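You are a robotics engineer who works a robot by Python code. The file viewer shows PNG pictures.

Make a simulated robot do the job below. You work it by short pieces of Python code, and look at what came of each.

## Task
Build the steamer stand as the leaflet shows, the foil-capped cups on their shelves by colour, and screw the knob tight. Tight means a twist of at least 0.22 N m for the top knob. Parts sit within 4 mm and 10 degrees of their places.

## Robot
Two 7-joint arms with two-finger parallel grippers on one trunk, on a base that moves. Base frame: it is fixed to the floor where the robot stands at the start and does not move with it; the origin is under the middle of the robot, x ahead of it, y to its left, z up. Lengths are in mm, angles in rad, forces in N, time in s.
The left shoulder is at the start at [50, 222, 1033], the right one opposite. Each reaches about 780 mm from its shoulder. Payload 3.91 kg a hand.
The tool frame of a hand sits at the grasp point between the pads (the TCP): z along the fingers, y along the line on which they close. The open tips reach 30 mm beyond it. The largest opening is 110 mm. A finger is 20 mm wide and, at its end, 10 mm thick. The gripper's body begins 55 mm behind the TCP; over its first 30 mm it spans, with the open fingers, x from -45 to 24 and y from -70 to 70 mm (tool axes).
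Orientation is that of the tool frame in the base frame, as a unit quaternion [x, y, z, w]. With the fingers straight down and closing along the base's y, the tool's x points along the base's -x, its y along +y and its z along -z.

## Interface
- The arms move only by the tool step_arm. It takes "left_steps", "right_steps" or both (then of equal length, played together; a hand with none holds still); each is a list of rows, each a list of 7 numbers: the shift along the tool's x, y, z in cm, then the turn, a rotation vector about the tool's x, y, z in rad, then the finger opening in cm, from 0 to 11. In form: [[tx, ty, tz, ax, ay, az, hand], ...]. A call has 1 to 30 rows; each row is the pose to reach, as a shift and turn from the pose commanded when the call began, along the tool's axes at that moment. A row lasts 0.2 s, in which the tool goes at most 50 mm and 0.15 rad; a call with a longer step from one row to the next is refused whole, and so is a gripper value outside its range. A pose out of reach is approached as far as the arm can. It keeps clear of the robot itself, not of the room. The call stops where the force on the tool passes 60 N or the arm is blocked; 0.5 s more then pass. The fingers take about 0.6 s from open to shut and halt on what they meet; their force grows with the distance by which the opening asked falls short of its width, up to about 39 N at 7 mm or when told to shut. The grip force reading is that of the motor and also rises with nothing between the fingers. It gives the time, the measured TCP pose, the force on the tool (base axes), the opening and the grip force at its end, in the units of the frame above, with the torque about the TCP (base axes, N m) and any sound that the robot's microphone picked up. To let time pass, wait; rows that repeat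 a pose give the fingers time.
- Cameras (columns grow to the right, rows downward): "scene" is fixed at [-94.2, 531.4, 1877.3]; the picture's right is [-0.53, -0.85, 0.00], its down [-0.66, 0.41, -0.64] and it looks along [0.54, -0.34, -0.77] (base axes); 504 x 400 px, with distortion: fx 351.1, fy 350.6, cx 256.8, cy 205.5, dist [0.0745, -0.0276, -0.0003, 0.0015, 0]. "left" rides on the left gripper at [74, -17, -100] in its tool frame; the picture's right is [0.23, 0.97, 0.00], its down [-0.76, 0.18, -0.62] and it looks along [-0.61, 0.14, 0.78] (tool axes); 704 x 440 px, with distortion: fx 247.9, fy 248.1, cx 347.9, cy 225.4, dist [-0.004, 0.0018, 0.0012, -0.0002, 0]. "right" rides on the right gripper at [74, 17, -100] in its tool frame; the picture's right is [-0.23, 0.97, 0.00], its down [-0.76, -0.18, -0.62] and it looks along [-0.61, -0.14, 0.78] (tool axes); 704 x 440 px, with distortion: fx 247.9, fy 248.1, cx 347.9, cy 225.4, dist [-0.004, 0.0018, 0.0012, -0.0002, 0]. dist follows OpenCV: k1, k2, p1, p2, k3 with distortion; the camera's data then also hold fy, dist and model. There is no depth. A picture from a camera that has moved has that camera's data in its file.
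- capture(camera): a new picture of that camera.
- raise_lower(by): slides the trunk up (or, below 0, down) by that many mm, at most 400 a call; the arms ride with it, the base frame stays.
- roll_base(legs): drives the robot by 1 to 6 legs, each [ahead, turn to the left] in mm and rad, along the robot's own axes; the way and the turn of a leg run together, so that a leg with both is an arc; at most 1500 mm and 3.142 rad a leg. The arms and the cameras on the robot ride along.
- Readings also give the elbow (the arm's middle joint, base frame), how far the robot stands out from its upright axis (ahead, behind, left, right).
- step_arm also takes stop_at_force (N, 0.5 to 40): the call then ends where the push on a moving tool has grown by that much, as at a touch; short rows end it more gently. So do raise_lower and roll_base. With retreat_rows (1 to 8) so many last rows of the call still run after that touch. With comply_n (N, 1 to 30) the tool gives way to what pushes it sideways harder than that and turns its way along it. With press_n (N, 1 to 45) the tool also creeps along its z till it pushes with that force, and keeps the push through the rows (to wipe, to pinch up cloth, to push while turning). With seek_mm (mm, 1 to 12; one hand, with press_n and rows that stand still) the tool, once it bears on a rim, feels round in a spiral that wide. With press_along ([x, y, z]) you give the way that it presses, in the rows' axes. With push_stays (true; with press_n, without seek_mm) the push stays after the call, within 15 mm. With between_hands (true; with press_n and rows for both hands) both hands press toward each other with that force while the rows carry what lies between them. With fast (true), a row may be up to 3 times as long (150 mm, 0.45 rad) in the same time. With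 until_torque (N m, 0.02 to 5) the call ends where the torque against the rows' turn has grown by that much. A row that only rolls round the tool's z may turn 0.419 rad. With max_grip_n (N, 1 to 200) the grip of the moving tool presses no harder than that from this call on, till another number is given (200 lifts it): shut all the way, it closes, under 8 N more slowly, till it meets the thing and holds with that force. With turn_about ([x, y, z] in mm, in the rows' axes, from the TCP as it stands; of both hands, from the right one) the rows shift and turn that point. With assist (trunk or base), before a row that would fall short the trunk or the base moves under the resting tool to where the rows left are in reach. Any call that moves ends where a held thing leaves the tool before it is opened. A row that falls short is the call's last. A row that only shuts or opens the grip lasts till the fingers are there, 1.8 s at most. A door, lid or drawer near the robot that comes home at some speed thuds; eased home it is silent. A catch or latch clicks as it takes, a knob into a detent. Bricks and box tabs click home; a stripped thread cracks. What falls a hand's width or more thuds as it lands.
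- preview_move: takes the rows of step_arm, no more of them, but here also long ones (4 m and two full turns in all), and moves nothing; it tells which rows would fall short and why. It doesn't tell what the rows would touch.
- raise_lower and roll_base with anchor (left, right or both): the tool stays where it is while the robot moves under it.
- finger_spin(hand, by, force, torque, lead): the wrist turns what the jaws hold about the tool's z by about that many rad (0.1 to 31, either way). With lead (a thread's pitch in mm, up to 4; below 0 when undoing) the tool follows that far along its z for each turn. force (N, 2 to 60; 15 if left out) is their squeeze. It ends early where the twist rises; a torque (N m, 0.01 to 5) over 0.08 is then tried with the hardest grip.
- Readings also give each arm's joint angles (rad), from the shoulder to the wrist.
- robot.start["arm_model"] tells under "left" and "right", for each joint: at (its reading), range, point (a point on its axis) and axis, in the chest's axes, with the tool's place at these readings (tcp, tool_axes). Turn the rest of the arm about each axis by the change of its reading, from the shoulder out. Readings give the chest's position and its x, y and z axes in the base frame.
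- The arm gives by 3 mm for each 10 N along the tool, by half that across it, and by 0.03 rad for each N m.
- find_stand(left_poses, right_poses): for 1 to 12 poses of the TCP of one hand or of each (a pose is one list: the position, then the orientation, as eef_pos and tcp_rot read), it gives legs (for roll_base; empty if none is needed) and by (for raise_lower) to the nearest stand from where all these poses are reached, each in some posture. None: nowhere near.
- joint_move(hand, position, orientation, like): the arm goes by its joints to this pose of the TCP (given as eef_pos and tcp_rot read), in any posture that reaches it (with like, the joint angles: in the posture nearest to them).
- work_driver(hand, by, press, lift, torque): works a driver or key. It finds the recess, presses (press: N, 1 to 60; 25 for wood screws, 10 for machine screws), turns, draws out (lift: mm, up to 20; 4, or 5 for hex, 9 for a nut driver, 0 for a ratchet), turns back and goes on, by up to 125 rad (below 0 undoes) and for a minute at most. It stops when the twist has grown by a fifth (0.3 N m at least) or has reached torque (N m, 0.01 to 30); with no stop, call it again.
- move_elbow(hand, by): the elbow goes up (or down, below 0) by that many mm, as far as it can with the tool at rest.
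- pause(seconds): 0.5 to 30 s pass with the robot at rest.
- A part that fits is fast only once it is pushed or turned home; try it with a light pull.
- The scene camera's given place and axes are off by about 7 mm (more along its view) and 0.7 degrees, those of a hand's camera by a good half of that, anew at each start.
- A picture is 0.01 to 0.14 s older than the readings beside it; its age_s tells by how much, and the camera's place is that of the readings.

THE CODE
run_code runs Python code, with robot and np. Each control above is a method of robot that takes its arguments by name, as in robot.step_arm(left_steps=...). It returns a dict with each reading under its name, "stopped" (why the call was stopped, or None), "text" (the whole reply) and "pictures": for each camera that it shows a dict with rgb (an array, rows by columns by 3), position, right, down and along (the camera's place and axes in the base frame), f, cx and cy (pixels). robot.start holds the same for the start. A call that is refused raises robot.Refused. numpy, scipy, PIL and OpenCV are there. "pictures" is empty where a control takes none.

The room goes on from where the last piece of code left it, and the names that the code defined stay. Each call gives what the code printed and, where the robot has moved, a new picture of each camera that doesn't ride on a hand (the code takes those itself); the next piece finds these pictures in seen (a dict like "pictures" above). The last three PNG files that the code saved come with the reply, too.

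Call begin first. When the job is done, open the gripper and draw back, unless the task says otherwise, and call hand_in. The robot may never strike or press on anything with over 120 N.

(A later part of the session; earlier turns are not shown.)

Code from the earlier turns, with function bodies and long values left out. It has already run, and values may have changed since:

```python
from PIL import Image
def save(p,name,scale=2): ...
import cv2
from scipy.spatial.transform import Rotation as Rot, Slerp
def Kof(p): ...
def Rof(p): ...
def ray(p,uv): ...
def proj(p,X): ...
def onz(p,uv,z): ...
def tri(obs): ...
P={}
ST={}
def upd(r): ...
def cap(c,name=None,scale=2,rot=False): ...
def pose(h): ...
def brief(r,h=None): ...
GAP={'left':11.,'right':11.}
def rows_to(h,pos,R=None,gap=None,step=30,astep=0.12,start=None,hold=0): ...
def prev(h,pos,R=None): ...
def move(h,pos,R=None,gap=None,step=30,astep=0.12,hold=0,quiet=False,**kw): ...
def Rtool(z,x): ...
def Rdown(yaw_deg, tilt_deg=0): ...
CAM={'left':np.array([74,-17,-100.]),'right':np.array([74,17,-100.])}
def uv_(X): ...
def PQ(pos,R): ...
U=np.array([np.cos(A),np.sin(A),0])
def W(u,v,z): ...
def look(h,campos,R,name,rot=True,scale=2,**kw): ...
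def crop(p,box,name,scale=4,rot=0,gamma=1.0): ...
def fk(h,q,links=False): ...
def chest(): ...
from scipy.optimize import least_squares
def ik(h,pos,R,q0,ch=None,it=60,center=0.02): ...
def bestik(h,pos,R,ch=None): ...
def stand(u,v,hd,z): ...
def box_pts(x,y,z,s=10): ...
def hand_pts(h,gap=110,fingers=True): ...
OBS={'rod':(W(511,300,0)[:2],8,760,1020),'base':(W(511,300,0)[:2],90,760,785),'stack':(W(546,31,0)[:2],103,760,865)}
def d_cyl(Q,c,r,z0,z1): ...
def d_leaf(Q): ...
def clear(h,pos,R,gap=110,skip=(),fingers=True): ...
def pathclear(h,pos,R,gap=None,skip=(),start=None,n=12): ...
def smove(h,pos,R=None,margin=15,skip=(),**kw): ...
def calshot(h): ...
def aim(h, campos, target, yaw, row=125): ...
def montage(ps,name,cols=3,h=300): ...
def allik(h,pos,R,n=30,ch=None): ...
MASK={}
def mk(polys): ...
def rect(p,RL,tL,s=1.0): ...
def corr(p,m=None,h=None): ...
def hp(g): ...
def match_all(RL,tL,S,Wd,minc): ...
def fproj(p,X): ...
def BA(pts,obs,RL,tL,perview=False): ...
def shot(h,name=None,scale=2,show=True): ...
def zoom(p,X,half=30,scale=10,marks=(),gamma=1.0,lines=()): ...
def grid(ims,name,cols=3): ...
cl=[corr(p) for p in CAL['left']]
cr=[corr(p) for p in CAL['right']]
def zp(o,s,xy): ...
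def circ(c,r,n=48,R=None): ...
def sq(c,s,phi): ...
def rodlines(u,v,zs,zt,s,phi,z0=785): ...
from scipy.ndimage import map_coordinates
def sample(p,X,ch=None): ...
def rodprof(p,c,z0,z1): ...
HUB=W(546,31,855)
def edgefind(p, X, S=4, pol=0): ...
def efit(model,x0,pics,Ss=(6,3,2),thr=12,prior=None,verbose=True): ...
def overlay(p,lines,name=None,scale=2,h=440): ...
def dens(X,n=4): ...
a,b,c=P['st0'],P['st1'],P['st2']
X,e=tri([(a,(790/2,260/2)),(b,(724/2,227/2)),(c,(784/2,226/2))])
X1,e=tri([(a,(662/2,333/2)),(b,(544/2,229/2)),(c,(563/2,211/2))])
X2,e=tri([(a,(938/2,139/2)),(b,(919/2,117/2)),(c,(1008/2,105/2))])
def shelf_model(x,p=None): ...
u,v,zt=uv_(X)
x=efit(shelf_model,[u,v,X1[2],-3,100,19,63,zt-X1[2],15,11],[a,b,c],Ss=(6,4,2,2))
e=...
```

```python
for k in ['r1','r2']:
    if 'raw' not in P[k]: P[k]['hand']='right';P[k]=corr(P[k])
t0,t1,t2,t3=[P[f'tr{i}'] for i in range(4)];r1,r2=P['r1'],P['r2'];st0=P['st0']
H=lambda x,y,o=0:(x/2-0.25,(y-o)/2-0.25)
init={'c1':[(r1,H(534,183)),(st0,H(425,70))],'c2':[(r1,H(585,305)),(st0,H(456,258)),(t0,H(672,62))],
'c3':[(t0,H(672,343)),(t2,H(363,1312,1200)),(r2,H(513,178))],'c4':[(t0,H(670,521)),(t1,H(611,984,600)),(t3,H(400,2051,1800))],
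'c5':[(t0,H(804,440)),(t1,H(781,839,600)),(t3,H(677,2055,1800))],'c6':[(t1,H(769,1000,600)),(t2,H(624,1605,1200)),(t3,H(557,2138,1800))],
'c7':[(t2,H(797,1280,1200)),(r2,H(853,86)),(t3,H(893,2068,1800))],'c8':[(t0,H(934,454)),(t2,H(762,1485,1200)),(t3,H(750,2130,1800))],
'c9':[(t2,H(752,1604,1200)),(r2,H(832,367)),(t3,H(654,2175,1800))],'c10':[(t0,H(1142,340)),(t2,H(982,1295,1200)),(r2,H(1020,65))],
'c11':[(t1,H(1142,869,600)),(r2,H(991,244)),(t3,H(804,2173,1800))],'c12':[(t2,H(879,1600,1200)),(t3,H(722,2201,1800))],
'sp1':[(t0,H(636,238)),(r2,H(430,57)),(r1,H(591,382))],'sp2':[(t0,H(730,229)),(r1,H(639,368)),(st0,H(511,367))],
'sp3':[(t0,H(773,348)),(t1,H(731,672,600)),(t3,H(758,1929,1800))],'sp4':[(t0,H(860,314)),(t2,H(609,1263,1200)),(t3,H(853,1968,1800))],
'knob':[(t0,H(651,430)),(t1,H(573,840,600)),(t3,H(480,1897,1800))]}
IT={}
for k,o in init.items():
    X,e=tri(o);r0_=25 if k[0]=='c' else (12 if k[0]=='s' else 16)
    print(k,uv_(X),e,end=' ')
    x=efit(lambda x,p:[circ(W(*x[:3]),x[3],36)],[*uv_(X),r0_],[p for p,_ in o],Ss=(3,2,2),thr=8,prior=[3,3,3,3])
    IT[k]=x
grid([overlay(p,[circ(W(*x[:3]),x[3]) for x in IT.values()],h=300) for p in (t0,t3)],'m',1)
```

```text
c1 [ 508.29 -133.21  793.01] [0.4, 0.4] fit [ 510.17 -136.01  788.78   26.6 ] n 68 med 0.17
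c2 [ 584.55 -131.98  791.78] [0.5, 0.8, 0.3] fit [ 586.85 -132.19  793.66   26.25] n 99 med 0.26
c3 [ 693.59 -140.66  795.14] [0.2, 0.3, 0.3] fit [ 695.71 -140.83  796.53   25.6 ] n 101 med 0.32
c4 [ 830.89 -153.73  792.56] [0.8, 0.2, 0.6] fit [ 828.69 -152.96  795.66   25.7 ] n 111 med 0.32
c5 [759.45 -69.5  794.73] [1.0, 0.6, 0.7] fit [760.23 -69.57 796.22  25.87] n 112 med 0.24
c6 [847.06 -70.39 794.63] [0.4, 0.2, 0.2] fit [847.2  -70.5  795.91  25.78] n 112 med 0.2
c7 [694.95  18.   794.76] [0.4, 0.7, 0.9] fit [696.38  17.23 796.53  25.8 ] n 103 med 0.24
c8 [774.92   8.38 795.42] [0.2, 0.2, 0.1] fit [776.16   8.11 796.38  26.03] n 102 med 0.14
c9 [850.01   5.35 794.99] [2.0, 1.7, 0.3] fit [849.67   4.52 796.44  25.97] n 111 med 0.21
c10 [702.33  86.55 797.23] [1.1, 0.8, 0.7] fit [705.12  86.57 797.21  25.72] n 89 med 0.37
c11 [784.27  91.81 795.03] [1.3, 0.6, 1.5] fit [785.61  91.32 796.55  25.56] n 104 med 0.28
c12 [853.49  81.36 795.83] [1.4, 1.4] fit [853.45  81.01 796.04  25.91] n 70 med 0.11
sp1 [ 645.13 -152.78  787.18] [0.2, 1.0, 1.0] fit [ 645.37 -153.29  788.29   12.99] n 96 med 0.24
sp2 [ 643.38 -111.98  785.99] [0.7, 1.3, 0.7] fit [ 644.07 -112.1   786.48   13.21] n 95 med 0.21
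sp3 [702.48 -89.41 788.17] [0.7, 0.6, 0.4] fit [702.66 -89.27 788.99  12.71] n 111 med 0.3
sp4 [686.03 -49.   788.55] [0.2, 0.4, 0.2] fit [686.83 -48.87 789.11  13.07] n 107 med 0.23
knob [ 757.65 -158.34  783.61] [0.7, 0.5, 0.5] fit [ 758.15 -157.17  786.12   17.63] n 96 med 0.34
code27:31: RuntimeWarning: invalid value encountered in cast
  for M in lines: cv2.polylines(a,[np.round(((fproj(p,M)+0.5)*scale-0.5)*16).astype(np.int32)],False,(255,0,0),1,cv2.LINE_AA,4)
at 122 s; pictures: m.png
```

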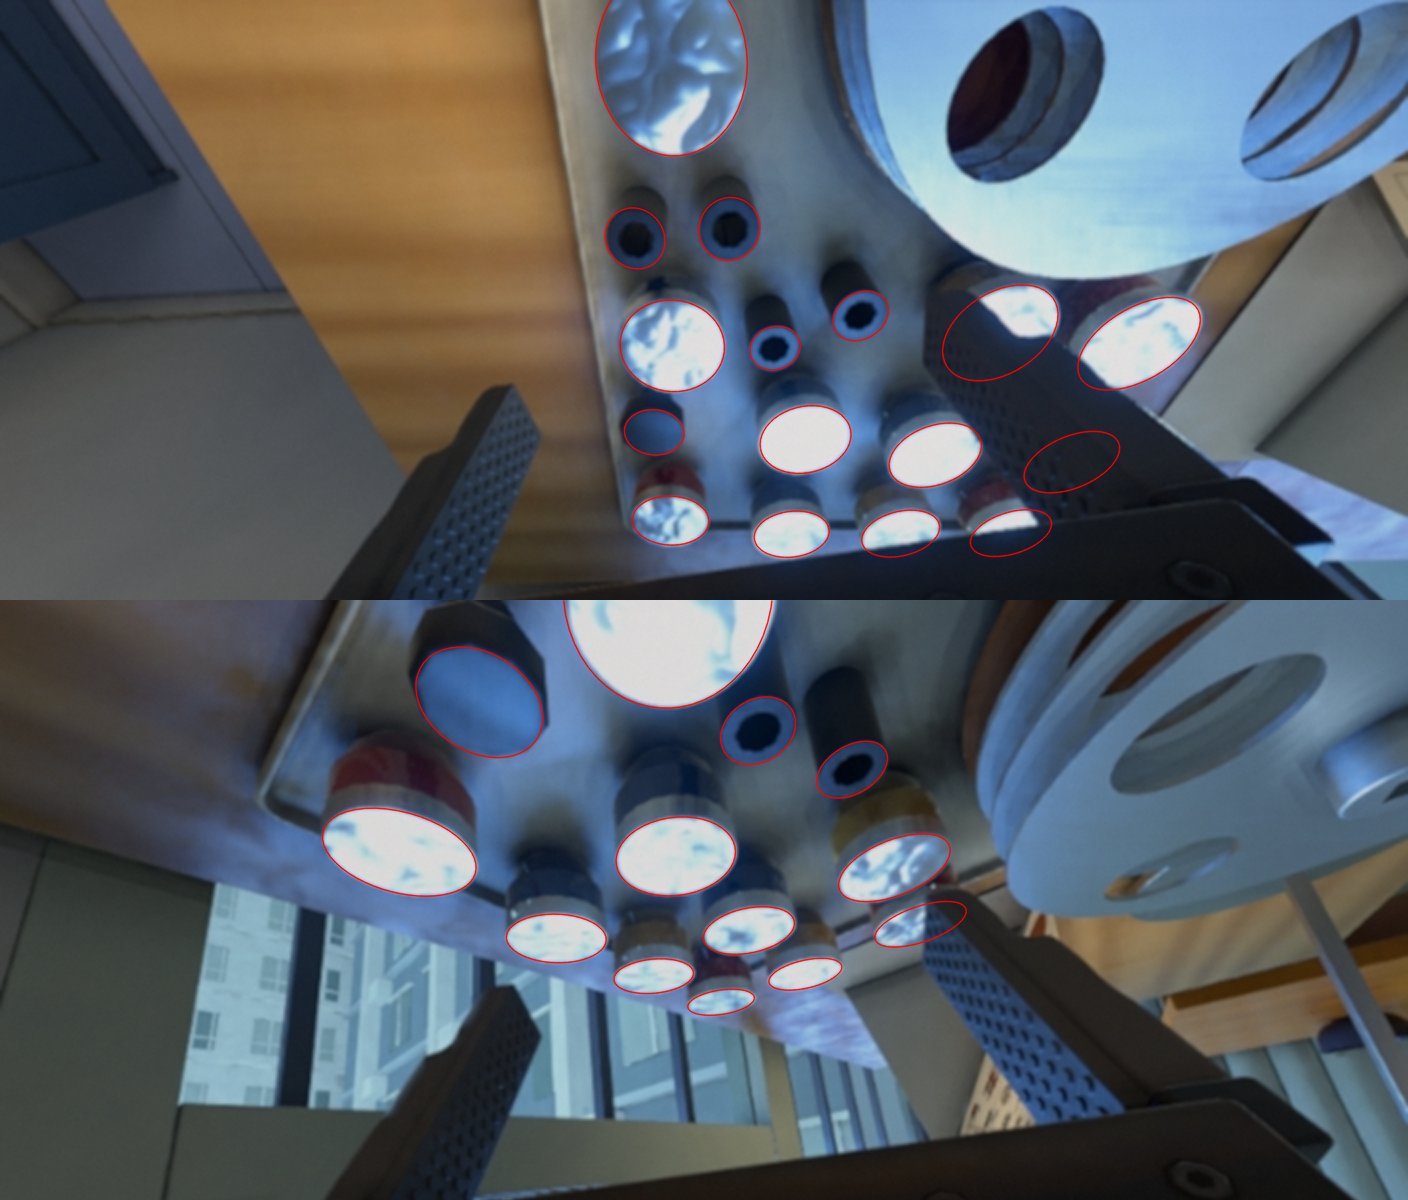

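```python
for k in IT:
    if k[0]=='c': OBS[k]=(W(*IT[k][:3])[:2],26,750,796.5)
    elif k[0]=='s': OBS[k]=(W(*IT[k][:3])[:2],13,750,789)
    else: OBS[k]=(W(*IT[k][:3])[:2],18,750,787)
def clear(h,pos,R,gap=110,skip=(),fingers=True):
    Q=R.apply(hand_pts(h,gap,fingers))+pos
    d={k:d_cyl(Q,*v).min() for k,v in OBS.items() if k not in skip};d['leaf']=d_leaf(Q).min()
    if 'table' not in skip:
        du=385-Q@U;dz=Q[:,2]-TABZ;d['table']=np.where((du>0)&(dz>0),np.hypot(du,dz),np.maximum(du,dz)).min()
    return d
TABZ=755
smove('right',W(520,-60,1000),Rdown(66,30),quiet=True)
for i,(cu,cv_,cz,yaw,tg) in enumerate([(400,90,900,81,(512,294,800)),(370,-40,850,66,(552,25,790))]):
    cp=W(cu,cv_,cz);R=aim('right',cp,W(*tg),yaw,row=130)
    try:
        smove('right',cp-R.apply(CAM['right']),R,margin=12,quiet=True);upd(robot.pause(seconds=0.5));shot('right',f'sd{i}');print('ok',ST['right_joint angles'],uv_(np.array(ST['right_elbow'])))
    except RuntimeError as e: print(cu,cv_,cz,yaw,e)
```

```text
ok [0.885, 0.806, -1.407, 2.241, 0.653, -0.81, 0.466] [ 329.97 -214.71 1021.5 ]
370 -40 850 66 too close to stack: -10.6
at 127 s; pictures: scene, sd0.png
```

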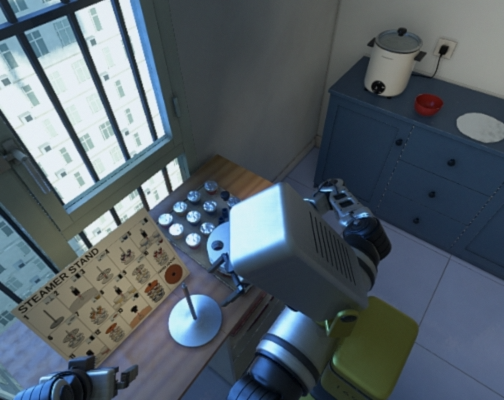

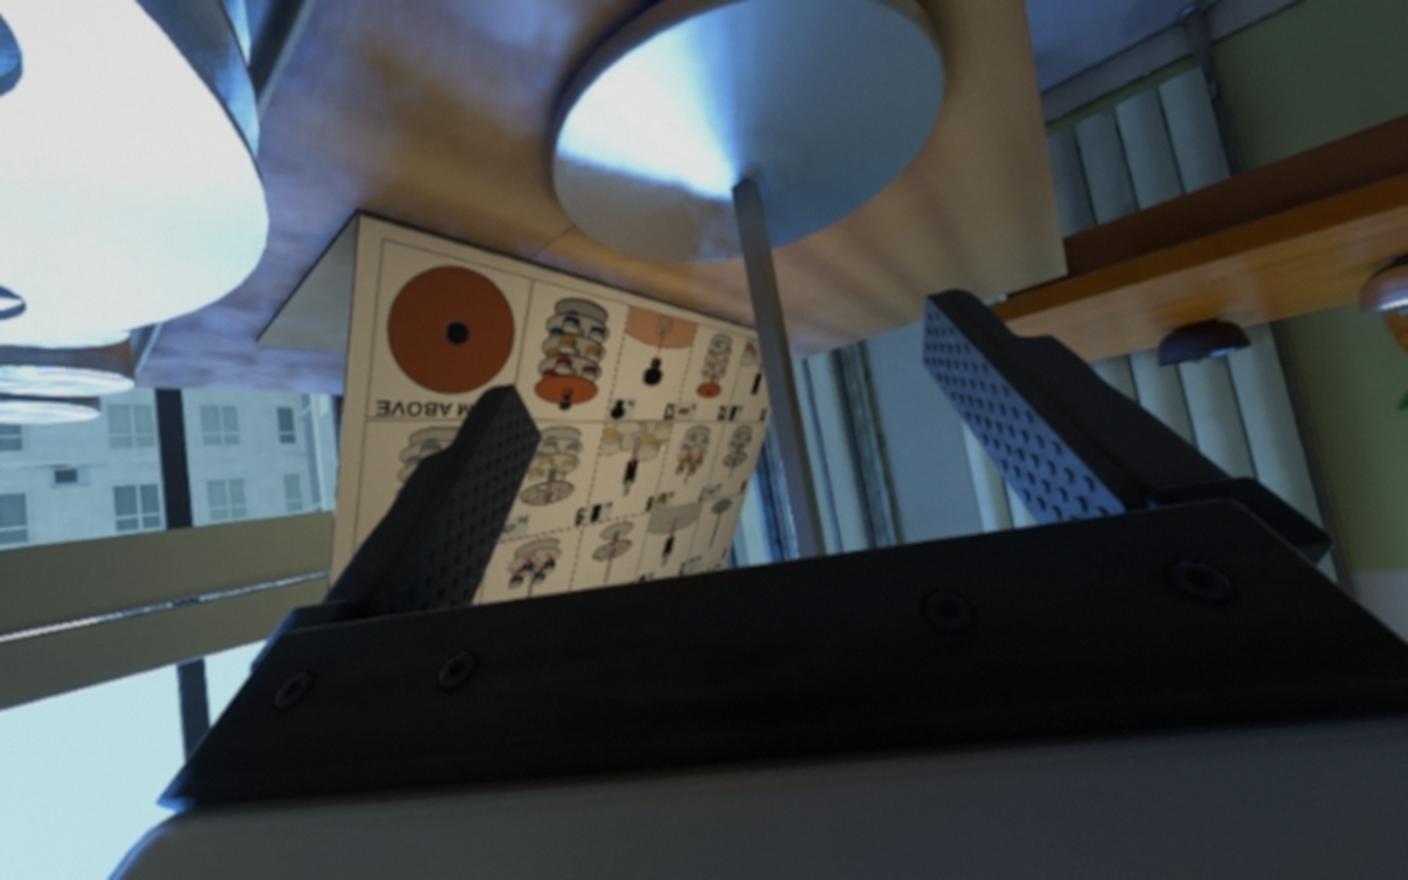

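```python
sd=P['sd0']
print('rod foot',[ (uv_(a),e) for a,e in [tri([(sd,H(749,187)),(P['st1'],H(1133,174)),(P['st0'],H(1308,208)),(cl[5],(206,39)),(cl[8],(915-704,326-300))])]])
print('leaflet corner',[ (uv_(a),e) for a,e in [tri([(sd,H(358,212)),(cl[10],(131,19)),(P['r1'],H(1039,258))])]])
x=efit(lambda x,p:[circ(W(*x[:3]),x[3],80)],[511.8,293.6,768,88],[sd,P['st1'],P['st0'],cl[6],cl[7],cr[7]],Ss=(6,4,2),thr=8,prior=[3,3,6,6])
L=[circ(W(552.3,24.8,z),102.2,100) for z in (826.6,805.6,784.6,763.6)]
grid([zoom(cl[9],(90,110),100,4,lines=L),zoom(t3,(540,80),100,4,lines=L),zoom(cl[0],(80,60),100,4,lines=L),zoom(cl[5],(150,130),100,4,lines=L)],'m',2)
```

```text
rod foot [(array([510.93, 293.26, 767.43]), [2.7, 1.6, 2.1, 2.8, 2.3])]
leaflet corner [(array([640.22, 180.4 , 753.86]), [0.5, 0.9, 1.1])]
fit [511.03 294.13 760.07  84.64] n 413 med 0.31
at 127 s; pictures: m.png
```

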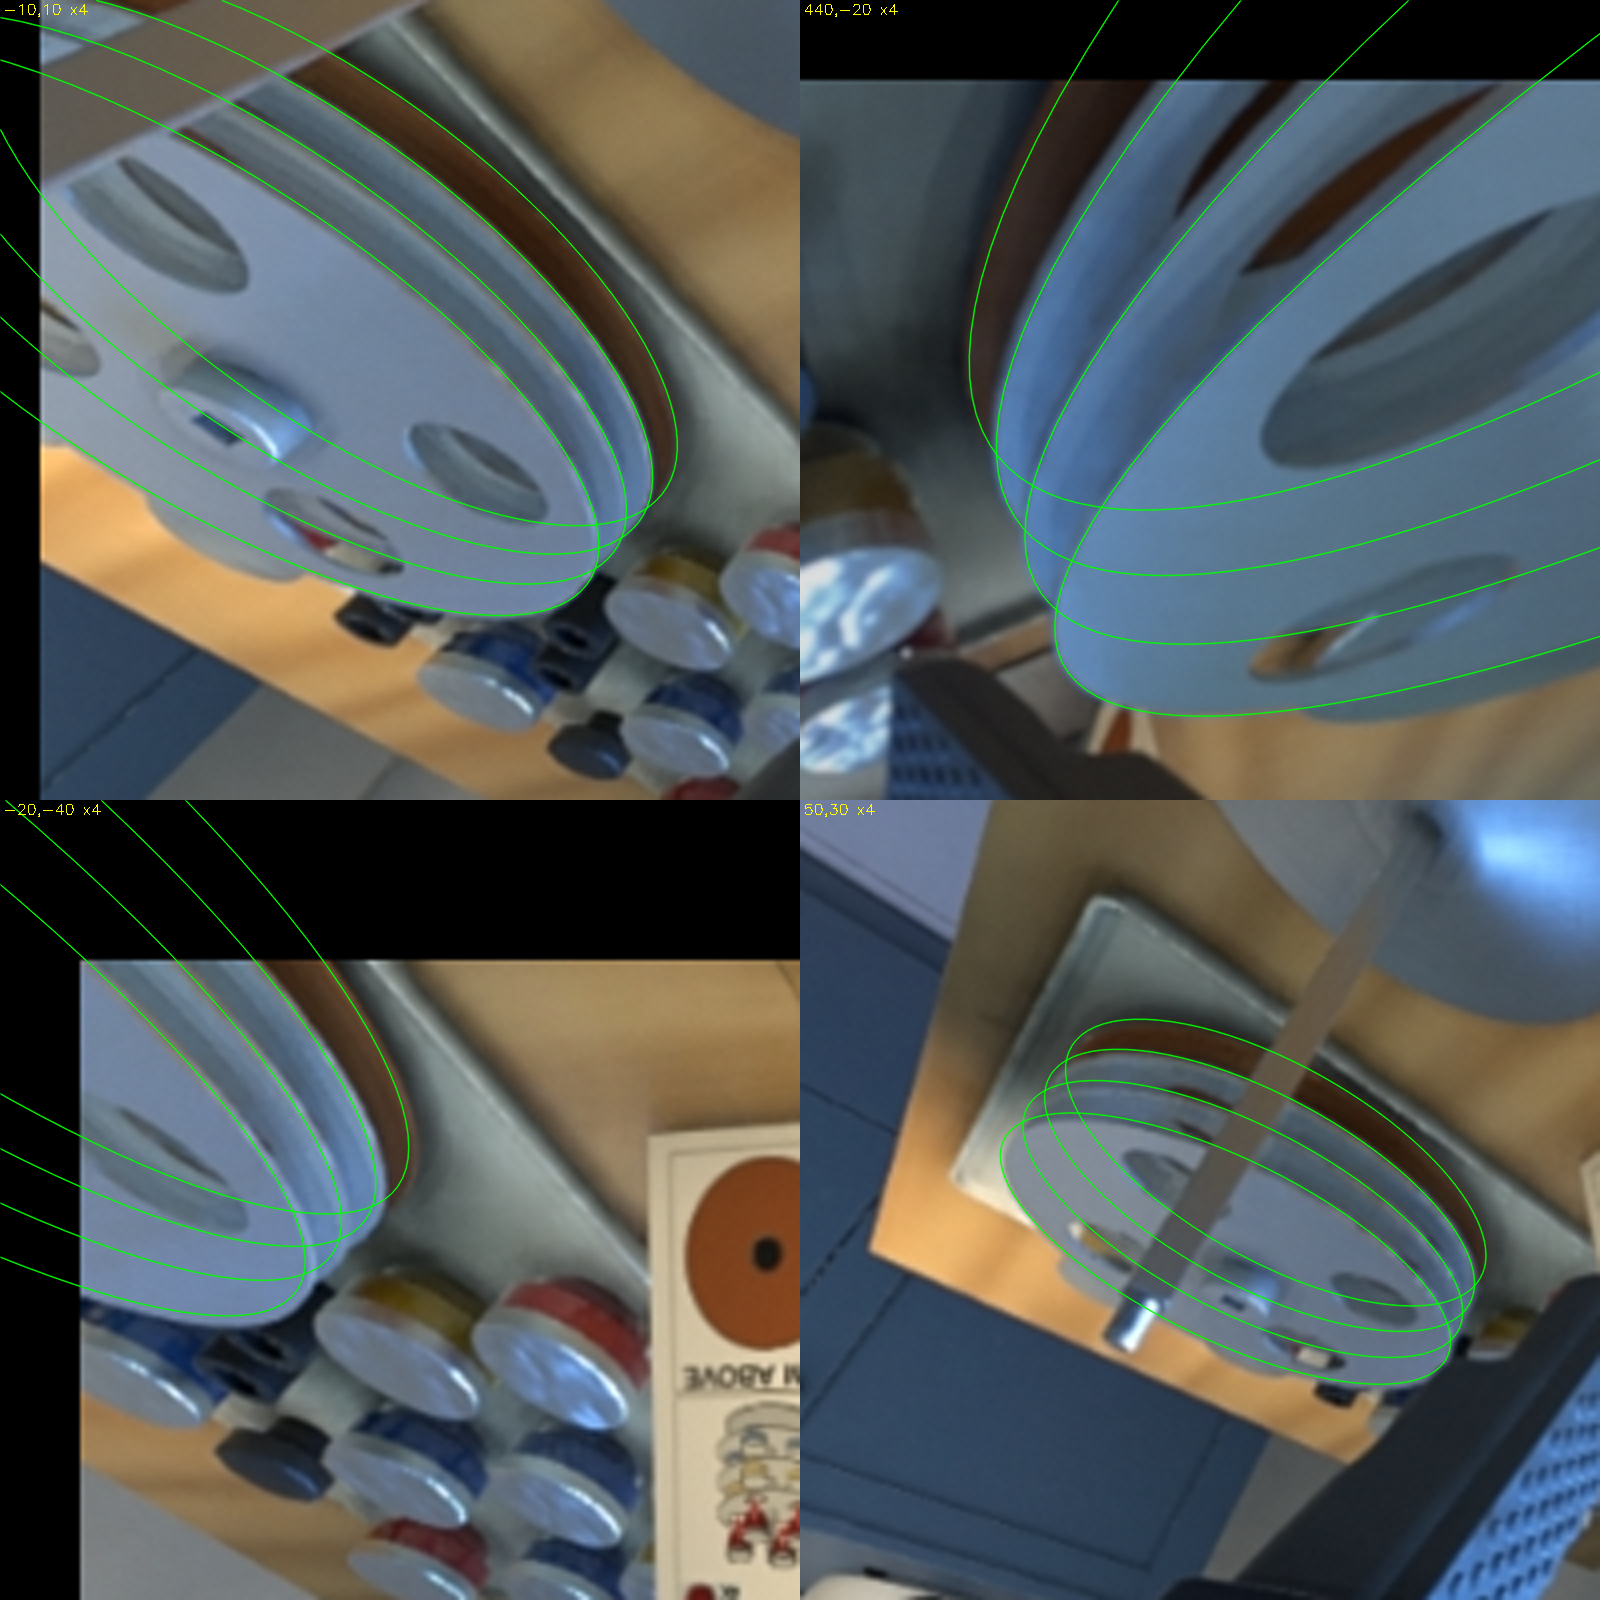

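```python
TABZ=753
ROD=W(511.7,293.7,0)
OBS['base']=(ROD[:2],86,750,767)
smove('right',W(480,60,1060),Rdown(76,45),quiet=True)
smove('left',W(450,560,1200),quiet=True)
brief(robot.raise_lower(by=-110));print(ST['chest position'],ST['stands out'])
GZ=19.  # part axis crosses the tool's z axis this far beyond the TCP
def tcp_for(pt,R,off=(0,0,GZ)): return np.array(pt)-R.apply(off)
def mins(d,n=3): return sorted([(round(float(v),1),k) for k,v in d.items()])[:n]
g=W(*IT['sp1'][:2],779)
for yaw in range(56,112,5):
    R=Rdown(yaw,45);t=tcp_for(g,R)
    o=ik('right',t,R,ST['right_joint angles'])
    print(yaw,mins(clear('right',t,R,34,skip=['sp1'])),o[0],round(o[2],2))
for yaw in (66,76,86,96):
    R=Rdown(yaw,45)
    for z in (1050,790):
        t=tcp_for(ROD+[0,0,z],R);o=ik('right',t,R,ST['right_joint angles'])
        print(yaw,z,mins(clear('right',t,R,26,fingers=False)),o[0],round(o[2],2),uv_(o[3]))
```

```text
left t 132.4 pos [219.3, 684.8, 1090.7] q [0.243, 0.945, -0.054, 0.21] F [1.7, 0.6, -0.4] T [-0.04, 0.01, 0.01] gap 109.9 gf 0.0
right t 132.4 pos [428.9, 229.1, 950.3] q [-0.568, 0.728, 0.236, 0.301] F [0.4, 0.3, 0.3] T [0.0, 0.01, 0.02] gap 110.2 gf 0.1
  > stops so far: 1
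[31.1, 240.5, 1051.1] [438.0, 293.0, 578.0, 568.0]
56 [(-6.4, 'c2'), (-2.3, 'sp2'), (7.6, 'c3')] [ 0.74  1.24 -0.92  1.56  1.74 -0.7  -0.59] 0.96
61 [(-6.0, 'c2'), (-1.1, 'sp2'), (5.7, 'c3')] [ 0.62  1.18 -0.72  1.5   1.75 -0.84 -0.73] 1.02
66 [(-4.6, 'c2'), (0.7, 'sp2'), (3.6, 'c3')] [ 0.56  1.1  -0.57  1.43  1.74 -0.98 -0.86] 1.03
71 [(-2.6, 'c2'), (1.3, 'c3'), (2.9, 'sp2')] [ 0.56  1.03 -0.49  1.36  1.73 -1.1  -0.97] 0.9
76 [(-0.9, 'c2'), (-0.8, 'c3'), (5.3, 'sp2')] [ 0.6   0.99 -0.46  1.28  1.73 -1.21 -1.08] 0.8
81 [(-2.5, 'c3'), (0.3, 'c2'), (7.2, 'sp2')] [ 0.66  0.96 -0.49  1.2   1.75 -1.29 -1.19] 0.72
86 [(-3.8, 'c3'), (1.3, 'c2'), (9.0, 'sp2')] [ 0.74  0.94 -0.56  1.11  1.8  -1.35 -1.29] 0.66
91 [(-4.7, 'c3'), (2.9, 'c2'), (10.5, 'sp2')] [ 0.83  0.93 -0.66  1.02  1.85 -1.41 -1.4 ] 0.6
96 [(-5.0, 'c3'), (4.5, 'c2'), (11.2, 'table')] [ 0.93  0.91 -0.78  0.92  1.9  -1.46 -1.51] 0.54
101 [(-4.7, 'c3'), (6.1, 'c2'), (11.2, 'table')] [ 1.02  0.87 -0.9   0.8   1.96 -1.52 -1.63] 0.49
106 [(-3.9, 'c3'), (7.2, 'c2'), (11.2, 'table')] [ 1.12  0.83 -1.03  0.67  2.01 -1.59 -1.75] 0.42
111 [(-2.6, 'c3'), (6.1, 'c2'), (11.2, 'table')] [ 1.21  0.75 -1.16  0.51  2.06 -1.66 -1.89] 0.35
66 1050 [(97.9, 'rod'), (236.2, 'stack'), (283.2, 'leaf')] [ 1.95  0.35 -1.4   2.01  1.37 -1.21  1.01] 0.5 [ 427.48  -96.17 1158.8 ]
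66 790 [(12.5, 'rod'), (42.7, 'table'), (58.4, 'base')] [ 0.99  0.36 -1.43  2.07  0.46 -1.22  0.88] 0.45 [402.35 -96.38 895.49]
76 1050 [(97.9, 'rod'), (226.2, 'stack'), (271.3, 'leaf')] [ 1.84  0.39 -1.32  1.99  1.43 -1.18  0.75] 0.52 [ 433.09 -108.18 1130.92]
76 790 [(12.5, 'rod'), (42.7, 'table'), (45.9, 'stack')] [ 0.97  0.41 -1.38  2.04  0.61 -1.09  0.63] 0.47 [ 395.9  -111.18  894.71]
86 1050 [(97.9, 'rod'), (218.9, 'stack'), (257.4, 'leaf')] [ 1.75  0.41 -1.25  1.94  1.53 -1.16  0.48] 0.57 [ 437.01 -113.91 1106.52]
86 790 [(12.5, 'rod'), (32.9, 'stack'), (42.7, 'table')] [ 0.98  0.44 -1.35  2.    0.81 -0.99  0.36] 0.52 [ 394.89 -121.33  900.26]
96 1050 [(97.9, 'rod'), (214.3, 'stack'), (244.4, 'leaf')] [ 1.66  0.41 -1.17  1.88  1.64 -1.19  0.21] 0.64 [ 440.83 -112.95 1085.21]
96 790 [(12.4, 'rod'), (23.2, 'stack'), (42.7, 'table')] [ 1.    0.46 -1.33  1.93  1.04 -0.93  0.07] 0.59 [ 396.91 -125.75  906.86]
at 132 s; pictures: scene
```

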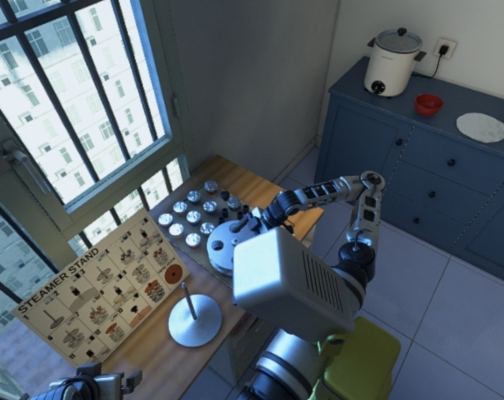

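```python
for k in ['sp1','sp2','sp3','sp4']:
    for tilt,gz in [(45,785),(0,792)]:
        res=[]
        for yaw in range(-30,151,5):
            R=Rdown(yaw,tilt);t=tcp_for(W(*IT[k][:2],gz),R)
            res.append((mins(clear('right',t,R,34,skip=[k]),2),yaw))
        res.sort(key=lambda r:-r[0][0][0]);print(k,tilt,res[:3])
```

```text
sp1 45 [([(-1.2, 'c2'), (-0.6, 'sp2')], 40), ([(-1.2, 'c2'), (-0.4, 'c3')], 75), ([(-1.3, 'c3'), (5.4, 'c2')], 120)]
sp1 0 [([(6.6, 'c3'), (7.3, 'sp2')], 70), ([(5.0, 'sp2'), (7.7, 'c2')], 65), ([(4.4, 'c3'), (7.6, 'c2')], 75)]
sp2 45 [([(2.4, 'c3'), (2.7, 'sp1')], 145), ([(2.4, 'sp1'), (2.7, 'c3')], 150), ([(0.3, 'sp1'), (2.3, 'c2')], 70)]
sp2 0 [([(7.6, 'c2'), (10.2, 'c3')], 130), ([(7.4, 'c2'), (8.4, 'c3')], 125), ([(7.4, 'c2'), (12.2, 'c3')], 135)]
sp3 45 [([(3.5, 'c3'), (4.2, 'c5')], 105), ([(3.0, 'c3'), (4.0, 'c5')], 100), ([(2.6, 'c3'), (4.4, 'c5')], 95)]
sp3 0 [([(9.1, 'c5'), (9.2, 'sp4')], 90), ([(7.8, 'c5'), (11.5, 'sp4')], 95), ([(7.8, 'c5'), (10.5, 'c3')], 130)]
sp4 45 [([(8.9, 'c5'), (9.1, 'sp3')], 120), ([(7.7, 'sp3'), (10.8, 'c5')], 115), ([(7.1, 'c5'), (10.8, 'sp3')], 125)]
sp4 0 [([(20.0, 'stack'), (22.7, 'c5')], 130), ([(20.0, 'stack'), (21.3, 'c7')], 135), ([(19.2, 'c7'), (20.0, 'stack')], 140)]
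at 132 s; pictures: none, as the robot has not moved
```

```python
def rel(h,d=(0,0,0),rv=(0,0,0),about=None,n=None,step=10,gap=None,hold=0,quiet=False,R0=None,**kw):
    # d, rv in base axes; about: point in tool axes that is shifted/turned
    R0=pose(h)[1] if R0 is None else R0
    dt=R0.inv().apply(np.array(d,float));rt=R0.inv().apply(np.array(rv,float))
    if gap is not None: GAP[h]=gap
    n=n or max(1,int(np.ceil(np.linalg.norm(dt)/step)),int(np.ceil(np.linalg.norm(rt)/0.06)))
    rows=[]
    for i in range(1,n+1):
        s=i/n;t=dt*s
        if about is not None: a=np.array(about,float);t=t+a-Rot.from_rotvec(rt*s).apply(a)
        rows.append([float(x) for x in (*(t/10),*(rt*s),GAP[h])])
    rows+=[rows[-1]]*hold
    r=upd(robot.step_arm(**{h+'_steps':rows},**kw))
    if not quiet or r['stopped']: line(r,h)
    return r
def line(r,h):
    upd(r);pp,RR=pose(h)
    print(h,'t',r['time_s'],'uvz',uv_(pp),'F',uv_(np.array(r[h+'_contact_force'])),'T',uv_(np.array(r[h+'_wrist_torque'])),'gap',r[h+'_finger_gap'],'gf',r[h+'_grasp_force'])
    known=('time_s','left_','right_','trunk','robot x','stands','chest','stops so far','left joints allow','right joints allow')
    for l in r['text'].split('\n'):
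        if not l.startswith(known): print('  >',l)
def brief(r,h=None):
    for hh in ([h] if h else ['left','right']): line(r,hh)
def grip(h,gap,force=None,n=3):
    GAP[h]=gap
    kw={} if force is None else {'max_grip_n':force}
    r=upd(robot.step_arm(**{h+'_steps':[[0,0,0,0,0,0,gap]]*n},**kw));line(r,h);return r
def settle(h,t=0.6,show=True):
    r=upd(robot.pause(seconds=t))
    if show: line(r,h)
    return r
def perr(h,pos,R):
    pp,RR=pose(h);return uv_(pp-pos),np.degrees(uv_((RR*R.inv()).as_rotvec()))
h='right'
Rg=Rdown(118,45);tg=tcp_for(W(*IT['sp4'][:2],785),Rg)
smove(h,tg+[0,0,130],Rg,gap=3.6)
smove(h,tg+[0,0,45],Rg,margin=5)
settle(h);print(perr(h,tg+[0,0,45],Rg),ST['right_joint angles'],uv_(np.array(ST['right_elbow'])))
p=shot(h,'a',show=False)
overlay(p,[circ(W(*x[:3]),x[3]) for k,x in IT.items() if k in('sp4','sp3','c5','c7','c8')],'a')
```

```text
right t 134.6 uvz [686.14 -60.94 930.  ] F [ 0.56 -0.22  0.7 ] T [ 0.02 -0.02 -0.01] gap 36.1 gf 0.0
right t 135.7 uvz [688.37 -64.04 840.2 ] F [-0.3  -1.06 -0.4 ] T [-0.02 -0.02  0.02] gap 36.1 gf 0.0
right t 136.3 uvz [688.54 -63.89 840.4 ] F [ 0.01  0.85 -0.4 ] T [0.01 0.03 0.01] gap 36.1 gf 0.0
(array([ 0.06, -1.69, -3.04]), array([-0.21, -0.09, -0.14])) [1.321, 0.539, -1.11, 0.49, 1.948, -1.696, -1.754] [ 419.   -148.52  995.2 ]
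at 136 s; pictures: scene, a.png
```

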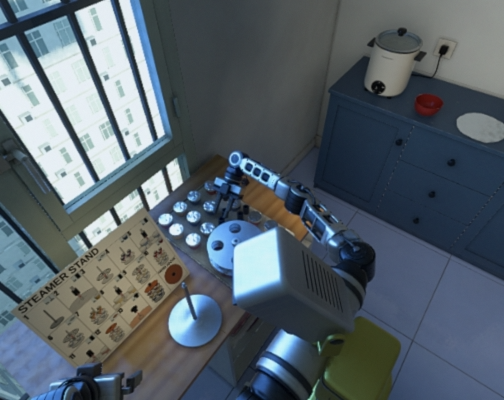

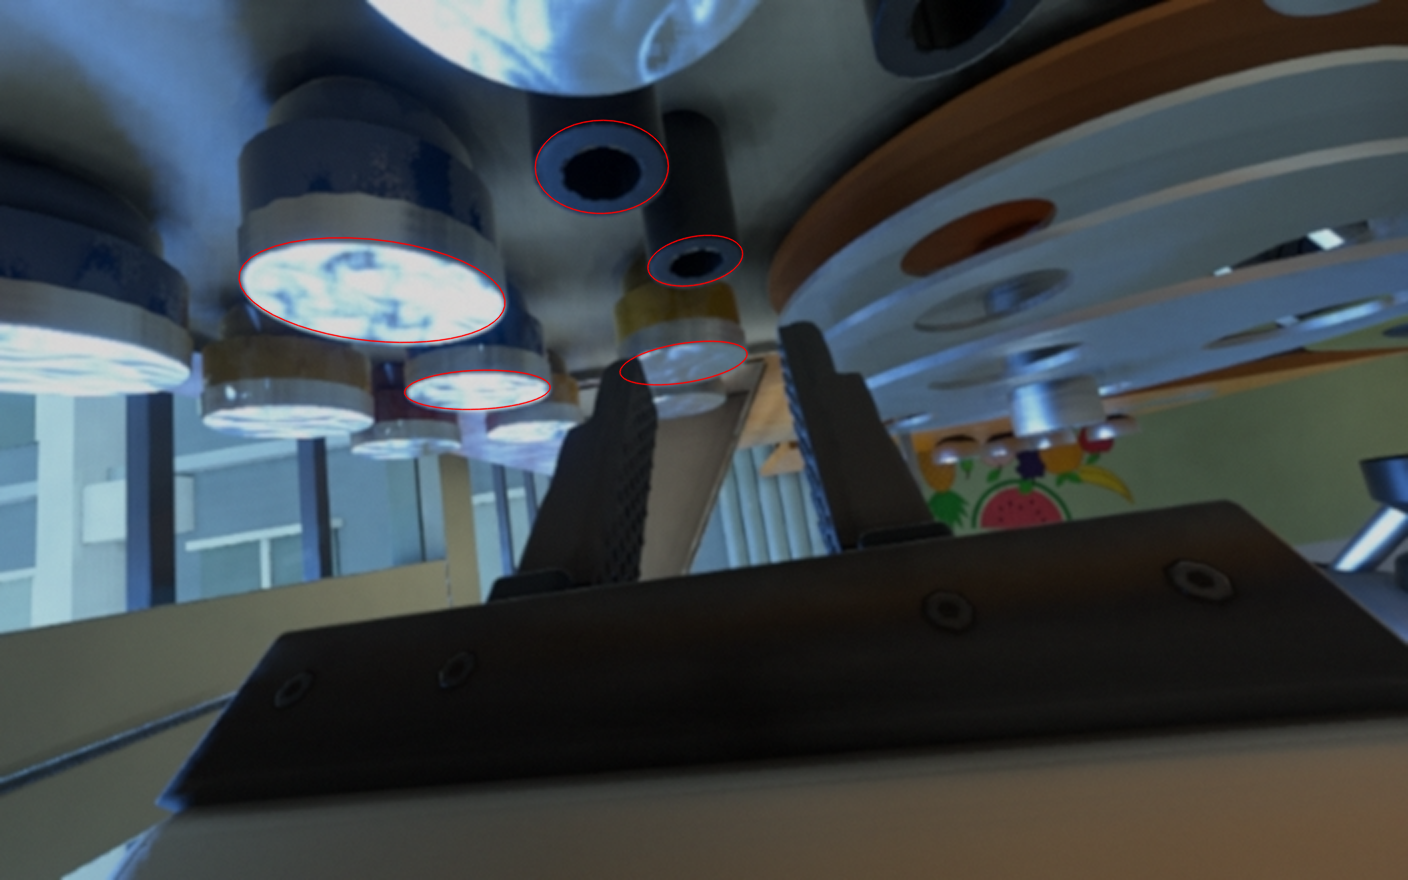

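```python
def best_pose(h):
    p=shot(h);return p['tcp']
def fix(h,pos,R,tol=0.6,atol=0.25,it=3,show=True,axes=(1,1,1),**kw):
    for i in range(it+1):
        settle(h,0.5,False);pp,RR=best_pose(h)
        d=(np.array(pos)-pp)*np.array(axes);rv=(R*RR.inv()).as_rotvec()
        if (np.linalg.norm(d)<tol and np.degrees(np.linalg.norm(rv))<atol) or i==it: break
        r=rel(h,d*0.85,rv*0.85,quiet=True,**kw)
        if r['stopped']: break
    if show: print('fix',i,'err',uv_(-d),np.degrees(uv_(-rv)),'F',uv_(np.array(ST[h+'_contact_force'])))
    return pp,RR
fix(h,tg+[0,0,45],Rg)
rel(h,[0,0,-43],step=5,stop_at_force=4)
fix(h,tg,Rg,stop_at_force=4)
p=shot(h,'a',show=False)
overlay(p,[circ(W(*x[:3]),x[3]) for k,x in IT.items() if k in('sp4','sp3')],'a')
```

```text
fix 3 err [ 0.66 -0.28  0.06] [-0.27 -0.04 -0.18] F [ 0.14  0.37 -0.6 ]
right t 142.0 uvz [688.81 -63.46 800.3 ] F [-0.22 -0.02  0.  ] T [ 0.03 -0.   -0.02] gap 36.1 gf 0.0
fix 3 err [ 0.68 -0.22 -0.79] [ 0.31  0.09 -0.09] F [ 0.2   0.24 -0.8 ]
at 146 s; pictures: scene, a.png
```

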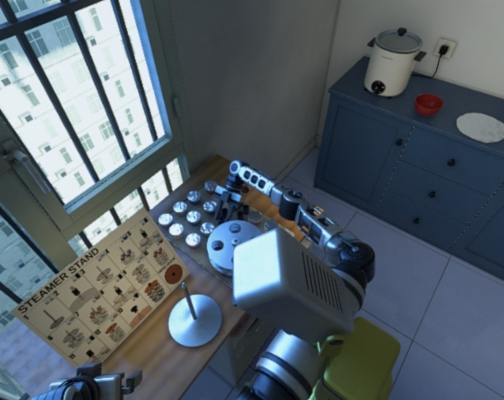

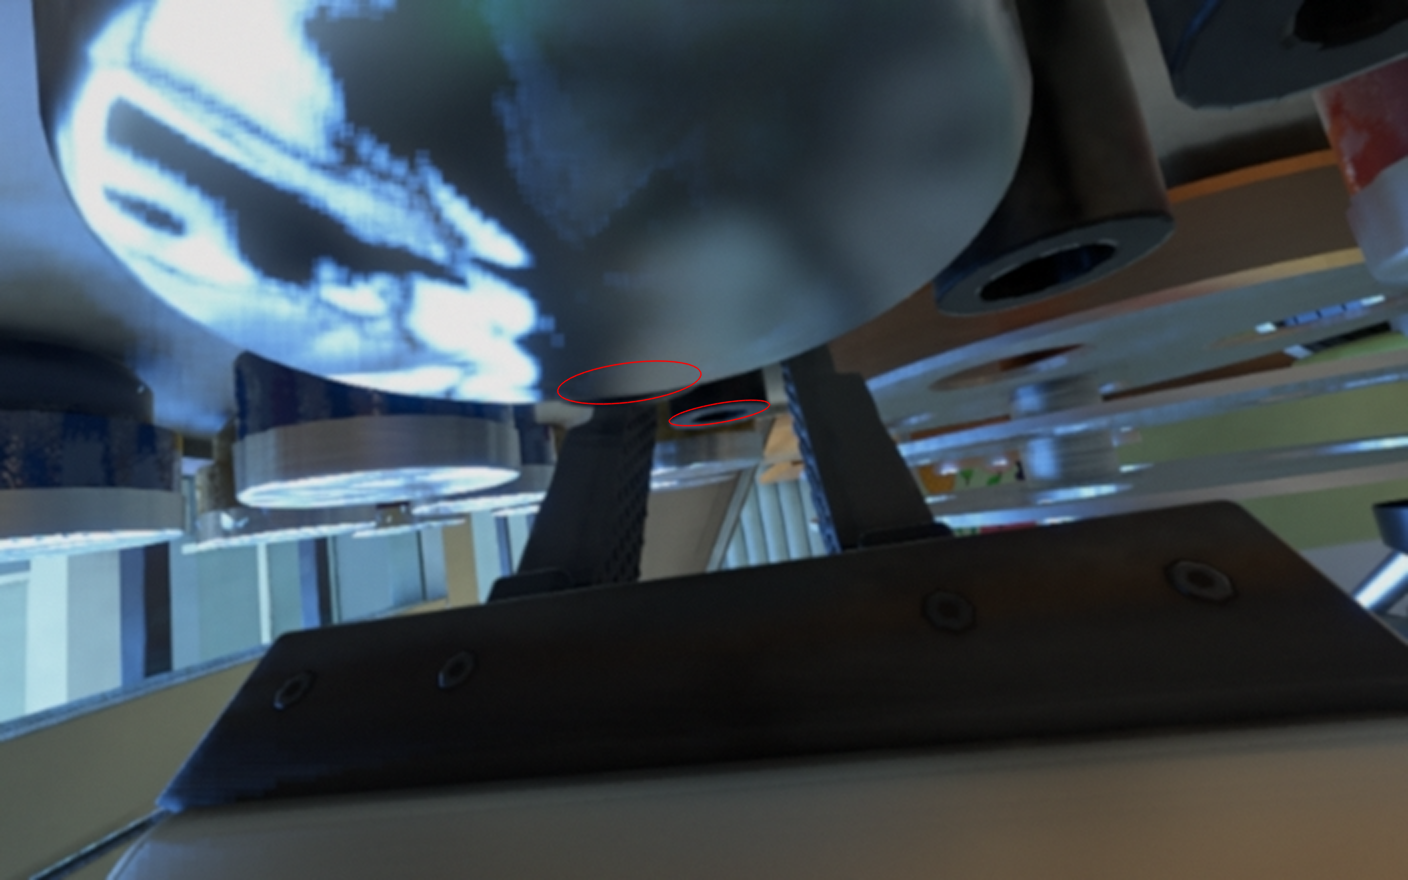

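```python
grip(h,0,force=20,n=5)
settle(h);pg,Rg_=best_pose(h)
INH=(Rg_.inv().apply(W(*IT['sp4'][:2],789)-pg),Rg_.inv().apply([0,0,1.]));print(INH)
rel(h,[0,0,90],step=10)
del OBS['sp4']
settle(h)
p=shot(h,'a',show=False)
def held_cyl(p,top,ax,r,L):
    t,R=p['tcp'];c=t+R.apply(top);a=R.apply(ax);Rr=Rot.align_vectors([a],[[0,0,1]])[0]
    return [circ(c,r,R=Rr),circ(c-a*L,r,R=Rr)]
grid([zoom(p,(358,180),70,6,lines=held_cyl(p,*INH,13,34),gamma=0.7)],'a',1)
```

```text
right t 148.2 uvz [689.92 -61.96 796.7 ] F [ 0.22 -1.37 -0.7 ] T [ 0.04 -0.04 -0.03] gap 24.4 gf 18.5
right t 148.8 uvz [689.92 -61.96 796.7 ] F [-0.06  0.13 -0.4 ] T [-0.02 -0.02 -0.02] gap 24.4 gf 18.6
(array([-3.52,  0.71, 15.71]), array([-0.71,  0.  , -0.7 ]))
right t 151.0 uvz [688.79 -62.38 887.2 ] F [-0.13 -0.06 -0.7 ] T [0.05 0.04 0.02] gap 24.5 gf 19.1
right t 151.7 uvz [688.85 -62.51 887.1 ] F [ 0.   0.  -0.3] T [-0.    0.02 -0.01] gap 24.5 gf 19.3
at 152 s; pictures: scene, a.png
```

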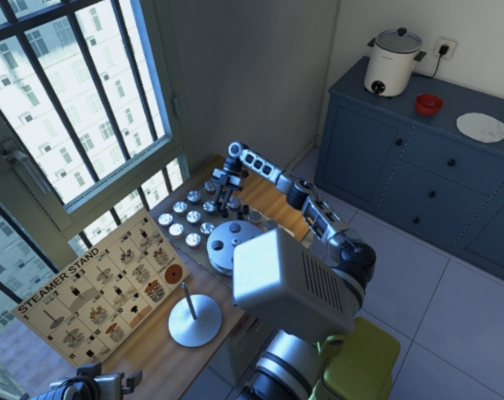

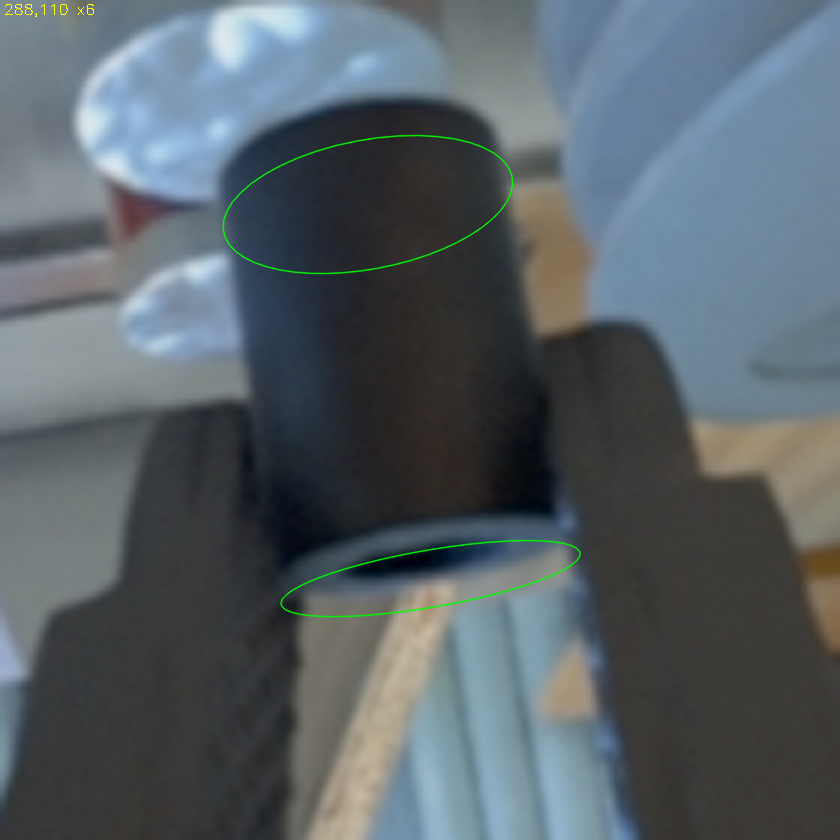

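```python
RY=76
Rr=Rdown(RY,45)
AX=np.array([-3.52,0.,15.71])+np.array([0.707,0,0.707])*1.8   # top centre of spacer in tool axes
BOT=AX+np.array([0.707,0,0.707])*36
smove(h,W(600,60,1050),Rdown(96,45),quiet=True)
t=tcp_for(ROD+[0,0,1008+25],Rr,BOT)
smove(h,t+[0,0,15],Rr,quiet=True)
fix(h,t,Rr)
cp=ROD+W(-140,150,1045);R=Rdown(21-45,47)
print(prev('left',cp-R.apply(CAM['left']),R),mins(clear('left',cp-R.apply(CAM['left']),R)),uv_(cp-R.apply(CAM['left'])),ST['left_joint angles'])
for o in allik('left',cp-R.apply(CAM['left']),R,20)[:8]: print(o[0],round(o[2],2),uv_(o[3]))
```

```text
fix 3 err [-0.23 -0.27 -1.15] [0.34 0.17 0.28] F [ 0.84 -0.32  0.3 ]
every row is in reach [(53.9, 'rod'), (227.7, 'leaf'), (236.1, 'base')] [ 471.12  368.32 1030.92] [-0.347, 1.656, 1.063, 1.934, 2.093, -1.773, -0.258]
[-0.22  1.94  0.63  2.46  1.82 -0.74  0.39] 0.06 [ 212.57  706.72 1163.82]
[-0.21  1.95  0.62  2.46  1.83 -0.73  0.38] 0.06 [ 211.47  705.94 1166.12]
[ 1.93  1.33 -1.43  2.46  1.68 -1.05  0.46] 0.06 [ 253.08  718.21 1084.96]
[ 1.89  1.33 -1.38  2.46  1.67 -1.07  0.46] 0.06 [ 254.63  718.08 1082.11]
[ 1.25  1.22 -0.69  2.46  1.6  -1.28  0.47] 0.06 [ 284.48  708.19 1029.39]
[ 0.13  2.53  0.09  2.46 -0.19  0.25  2.53] 0.04 [ 157.97  603.95 1295.84]
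[ 0.13  2.53  0.09  2.46 -0.19  0.25  2.53] 0.04 [ 157.97  603.95 1295.84]
[ 0.13  2.53  0.09  2.46 -0.19  0.25  2.53] 0.04 [ 157.97  603.95 1295.84]
at 160 s; pictures: scene
```

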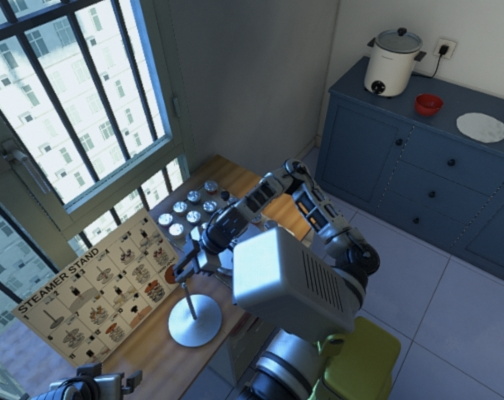

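```python
from scipy.spatial import cKDTree
def cloud(h,pos=None,R=None,gap=None):
    if pos is None: pos,R=pose(h)
    return R.apply(hand_pts(h,ST[h+'_finger_gap'] if gap is None else gap))+pos
def hands_dist(lp=None,lR=None,rp=None,rR=None):
    return round(float(cKDTree(cloud('left',lp,lR)).query(cloud('right',rp,rR))[0].min()),1)
cp=ROD+W(-90,192,1050);RLv=Rdown(21-65,45);tLv=cp-RLv.apply(CAM['left'])
print(hands_dist(tLv,RLv),mins(clear('left',tLv,RLv)))
smove('left',tLv,RLv);print(ST['left_joint angles'],uv_(np.array(ST['left_elbow'])))
fix(h,t-[0,0,20],Rr)
pr=shot('right','a',show=False);pl=shot('left','b',show=False)
def inhand_lines(tcp,top,r=12.7,L=36):
    t,R=tcp;c=t+R.apply(top);return [circ(c,r),circ(c-[0,0,L],r)]
L=inhand_lines(pr['tcp'],AX)+rodlines(511.7,293.7,991.5,1008,9.6,-2,900)
grid([zoom(q,ROD+[0,0,1015],s,k,lines=L,gamma=0.7) for q,s,k in ((pr,80,6),(pl,48,10))],'m',2)
```

```text
59.1 [(64.6, 'rod'), (206.0, 'leaf'), (236.3, 'base')]
left t 161.7 uvz [ 487.77  382.5  1032.3 ] F [ 0.13  0.06 -0.5 ] T [-0.02  0.02  0.03] gap 109.9 gf 0.1
[-0.627, 1.861, 0.977, 2.224, 2.169, -0.922, -0.298] [ 238.17  715.04 1128.6 ]
fix 3 err [ 0.34 -0.59  0.47] [-0.12 -0.1  -0.23] F [-0.29 -0.21 -0.4 ]
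at 165 s; pictures: scene, m.png
```

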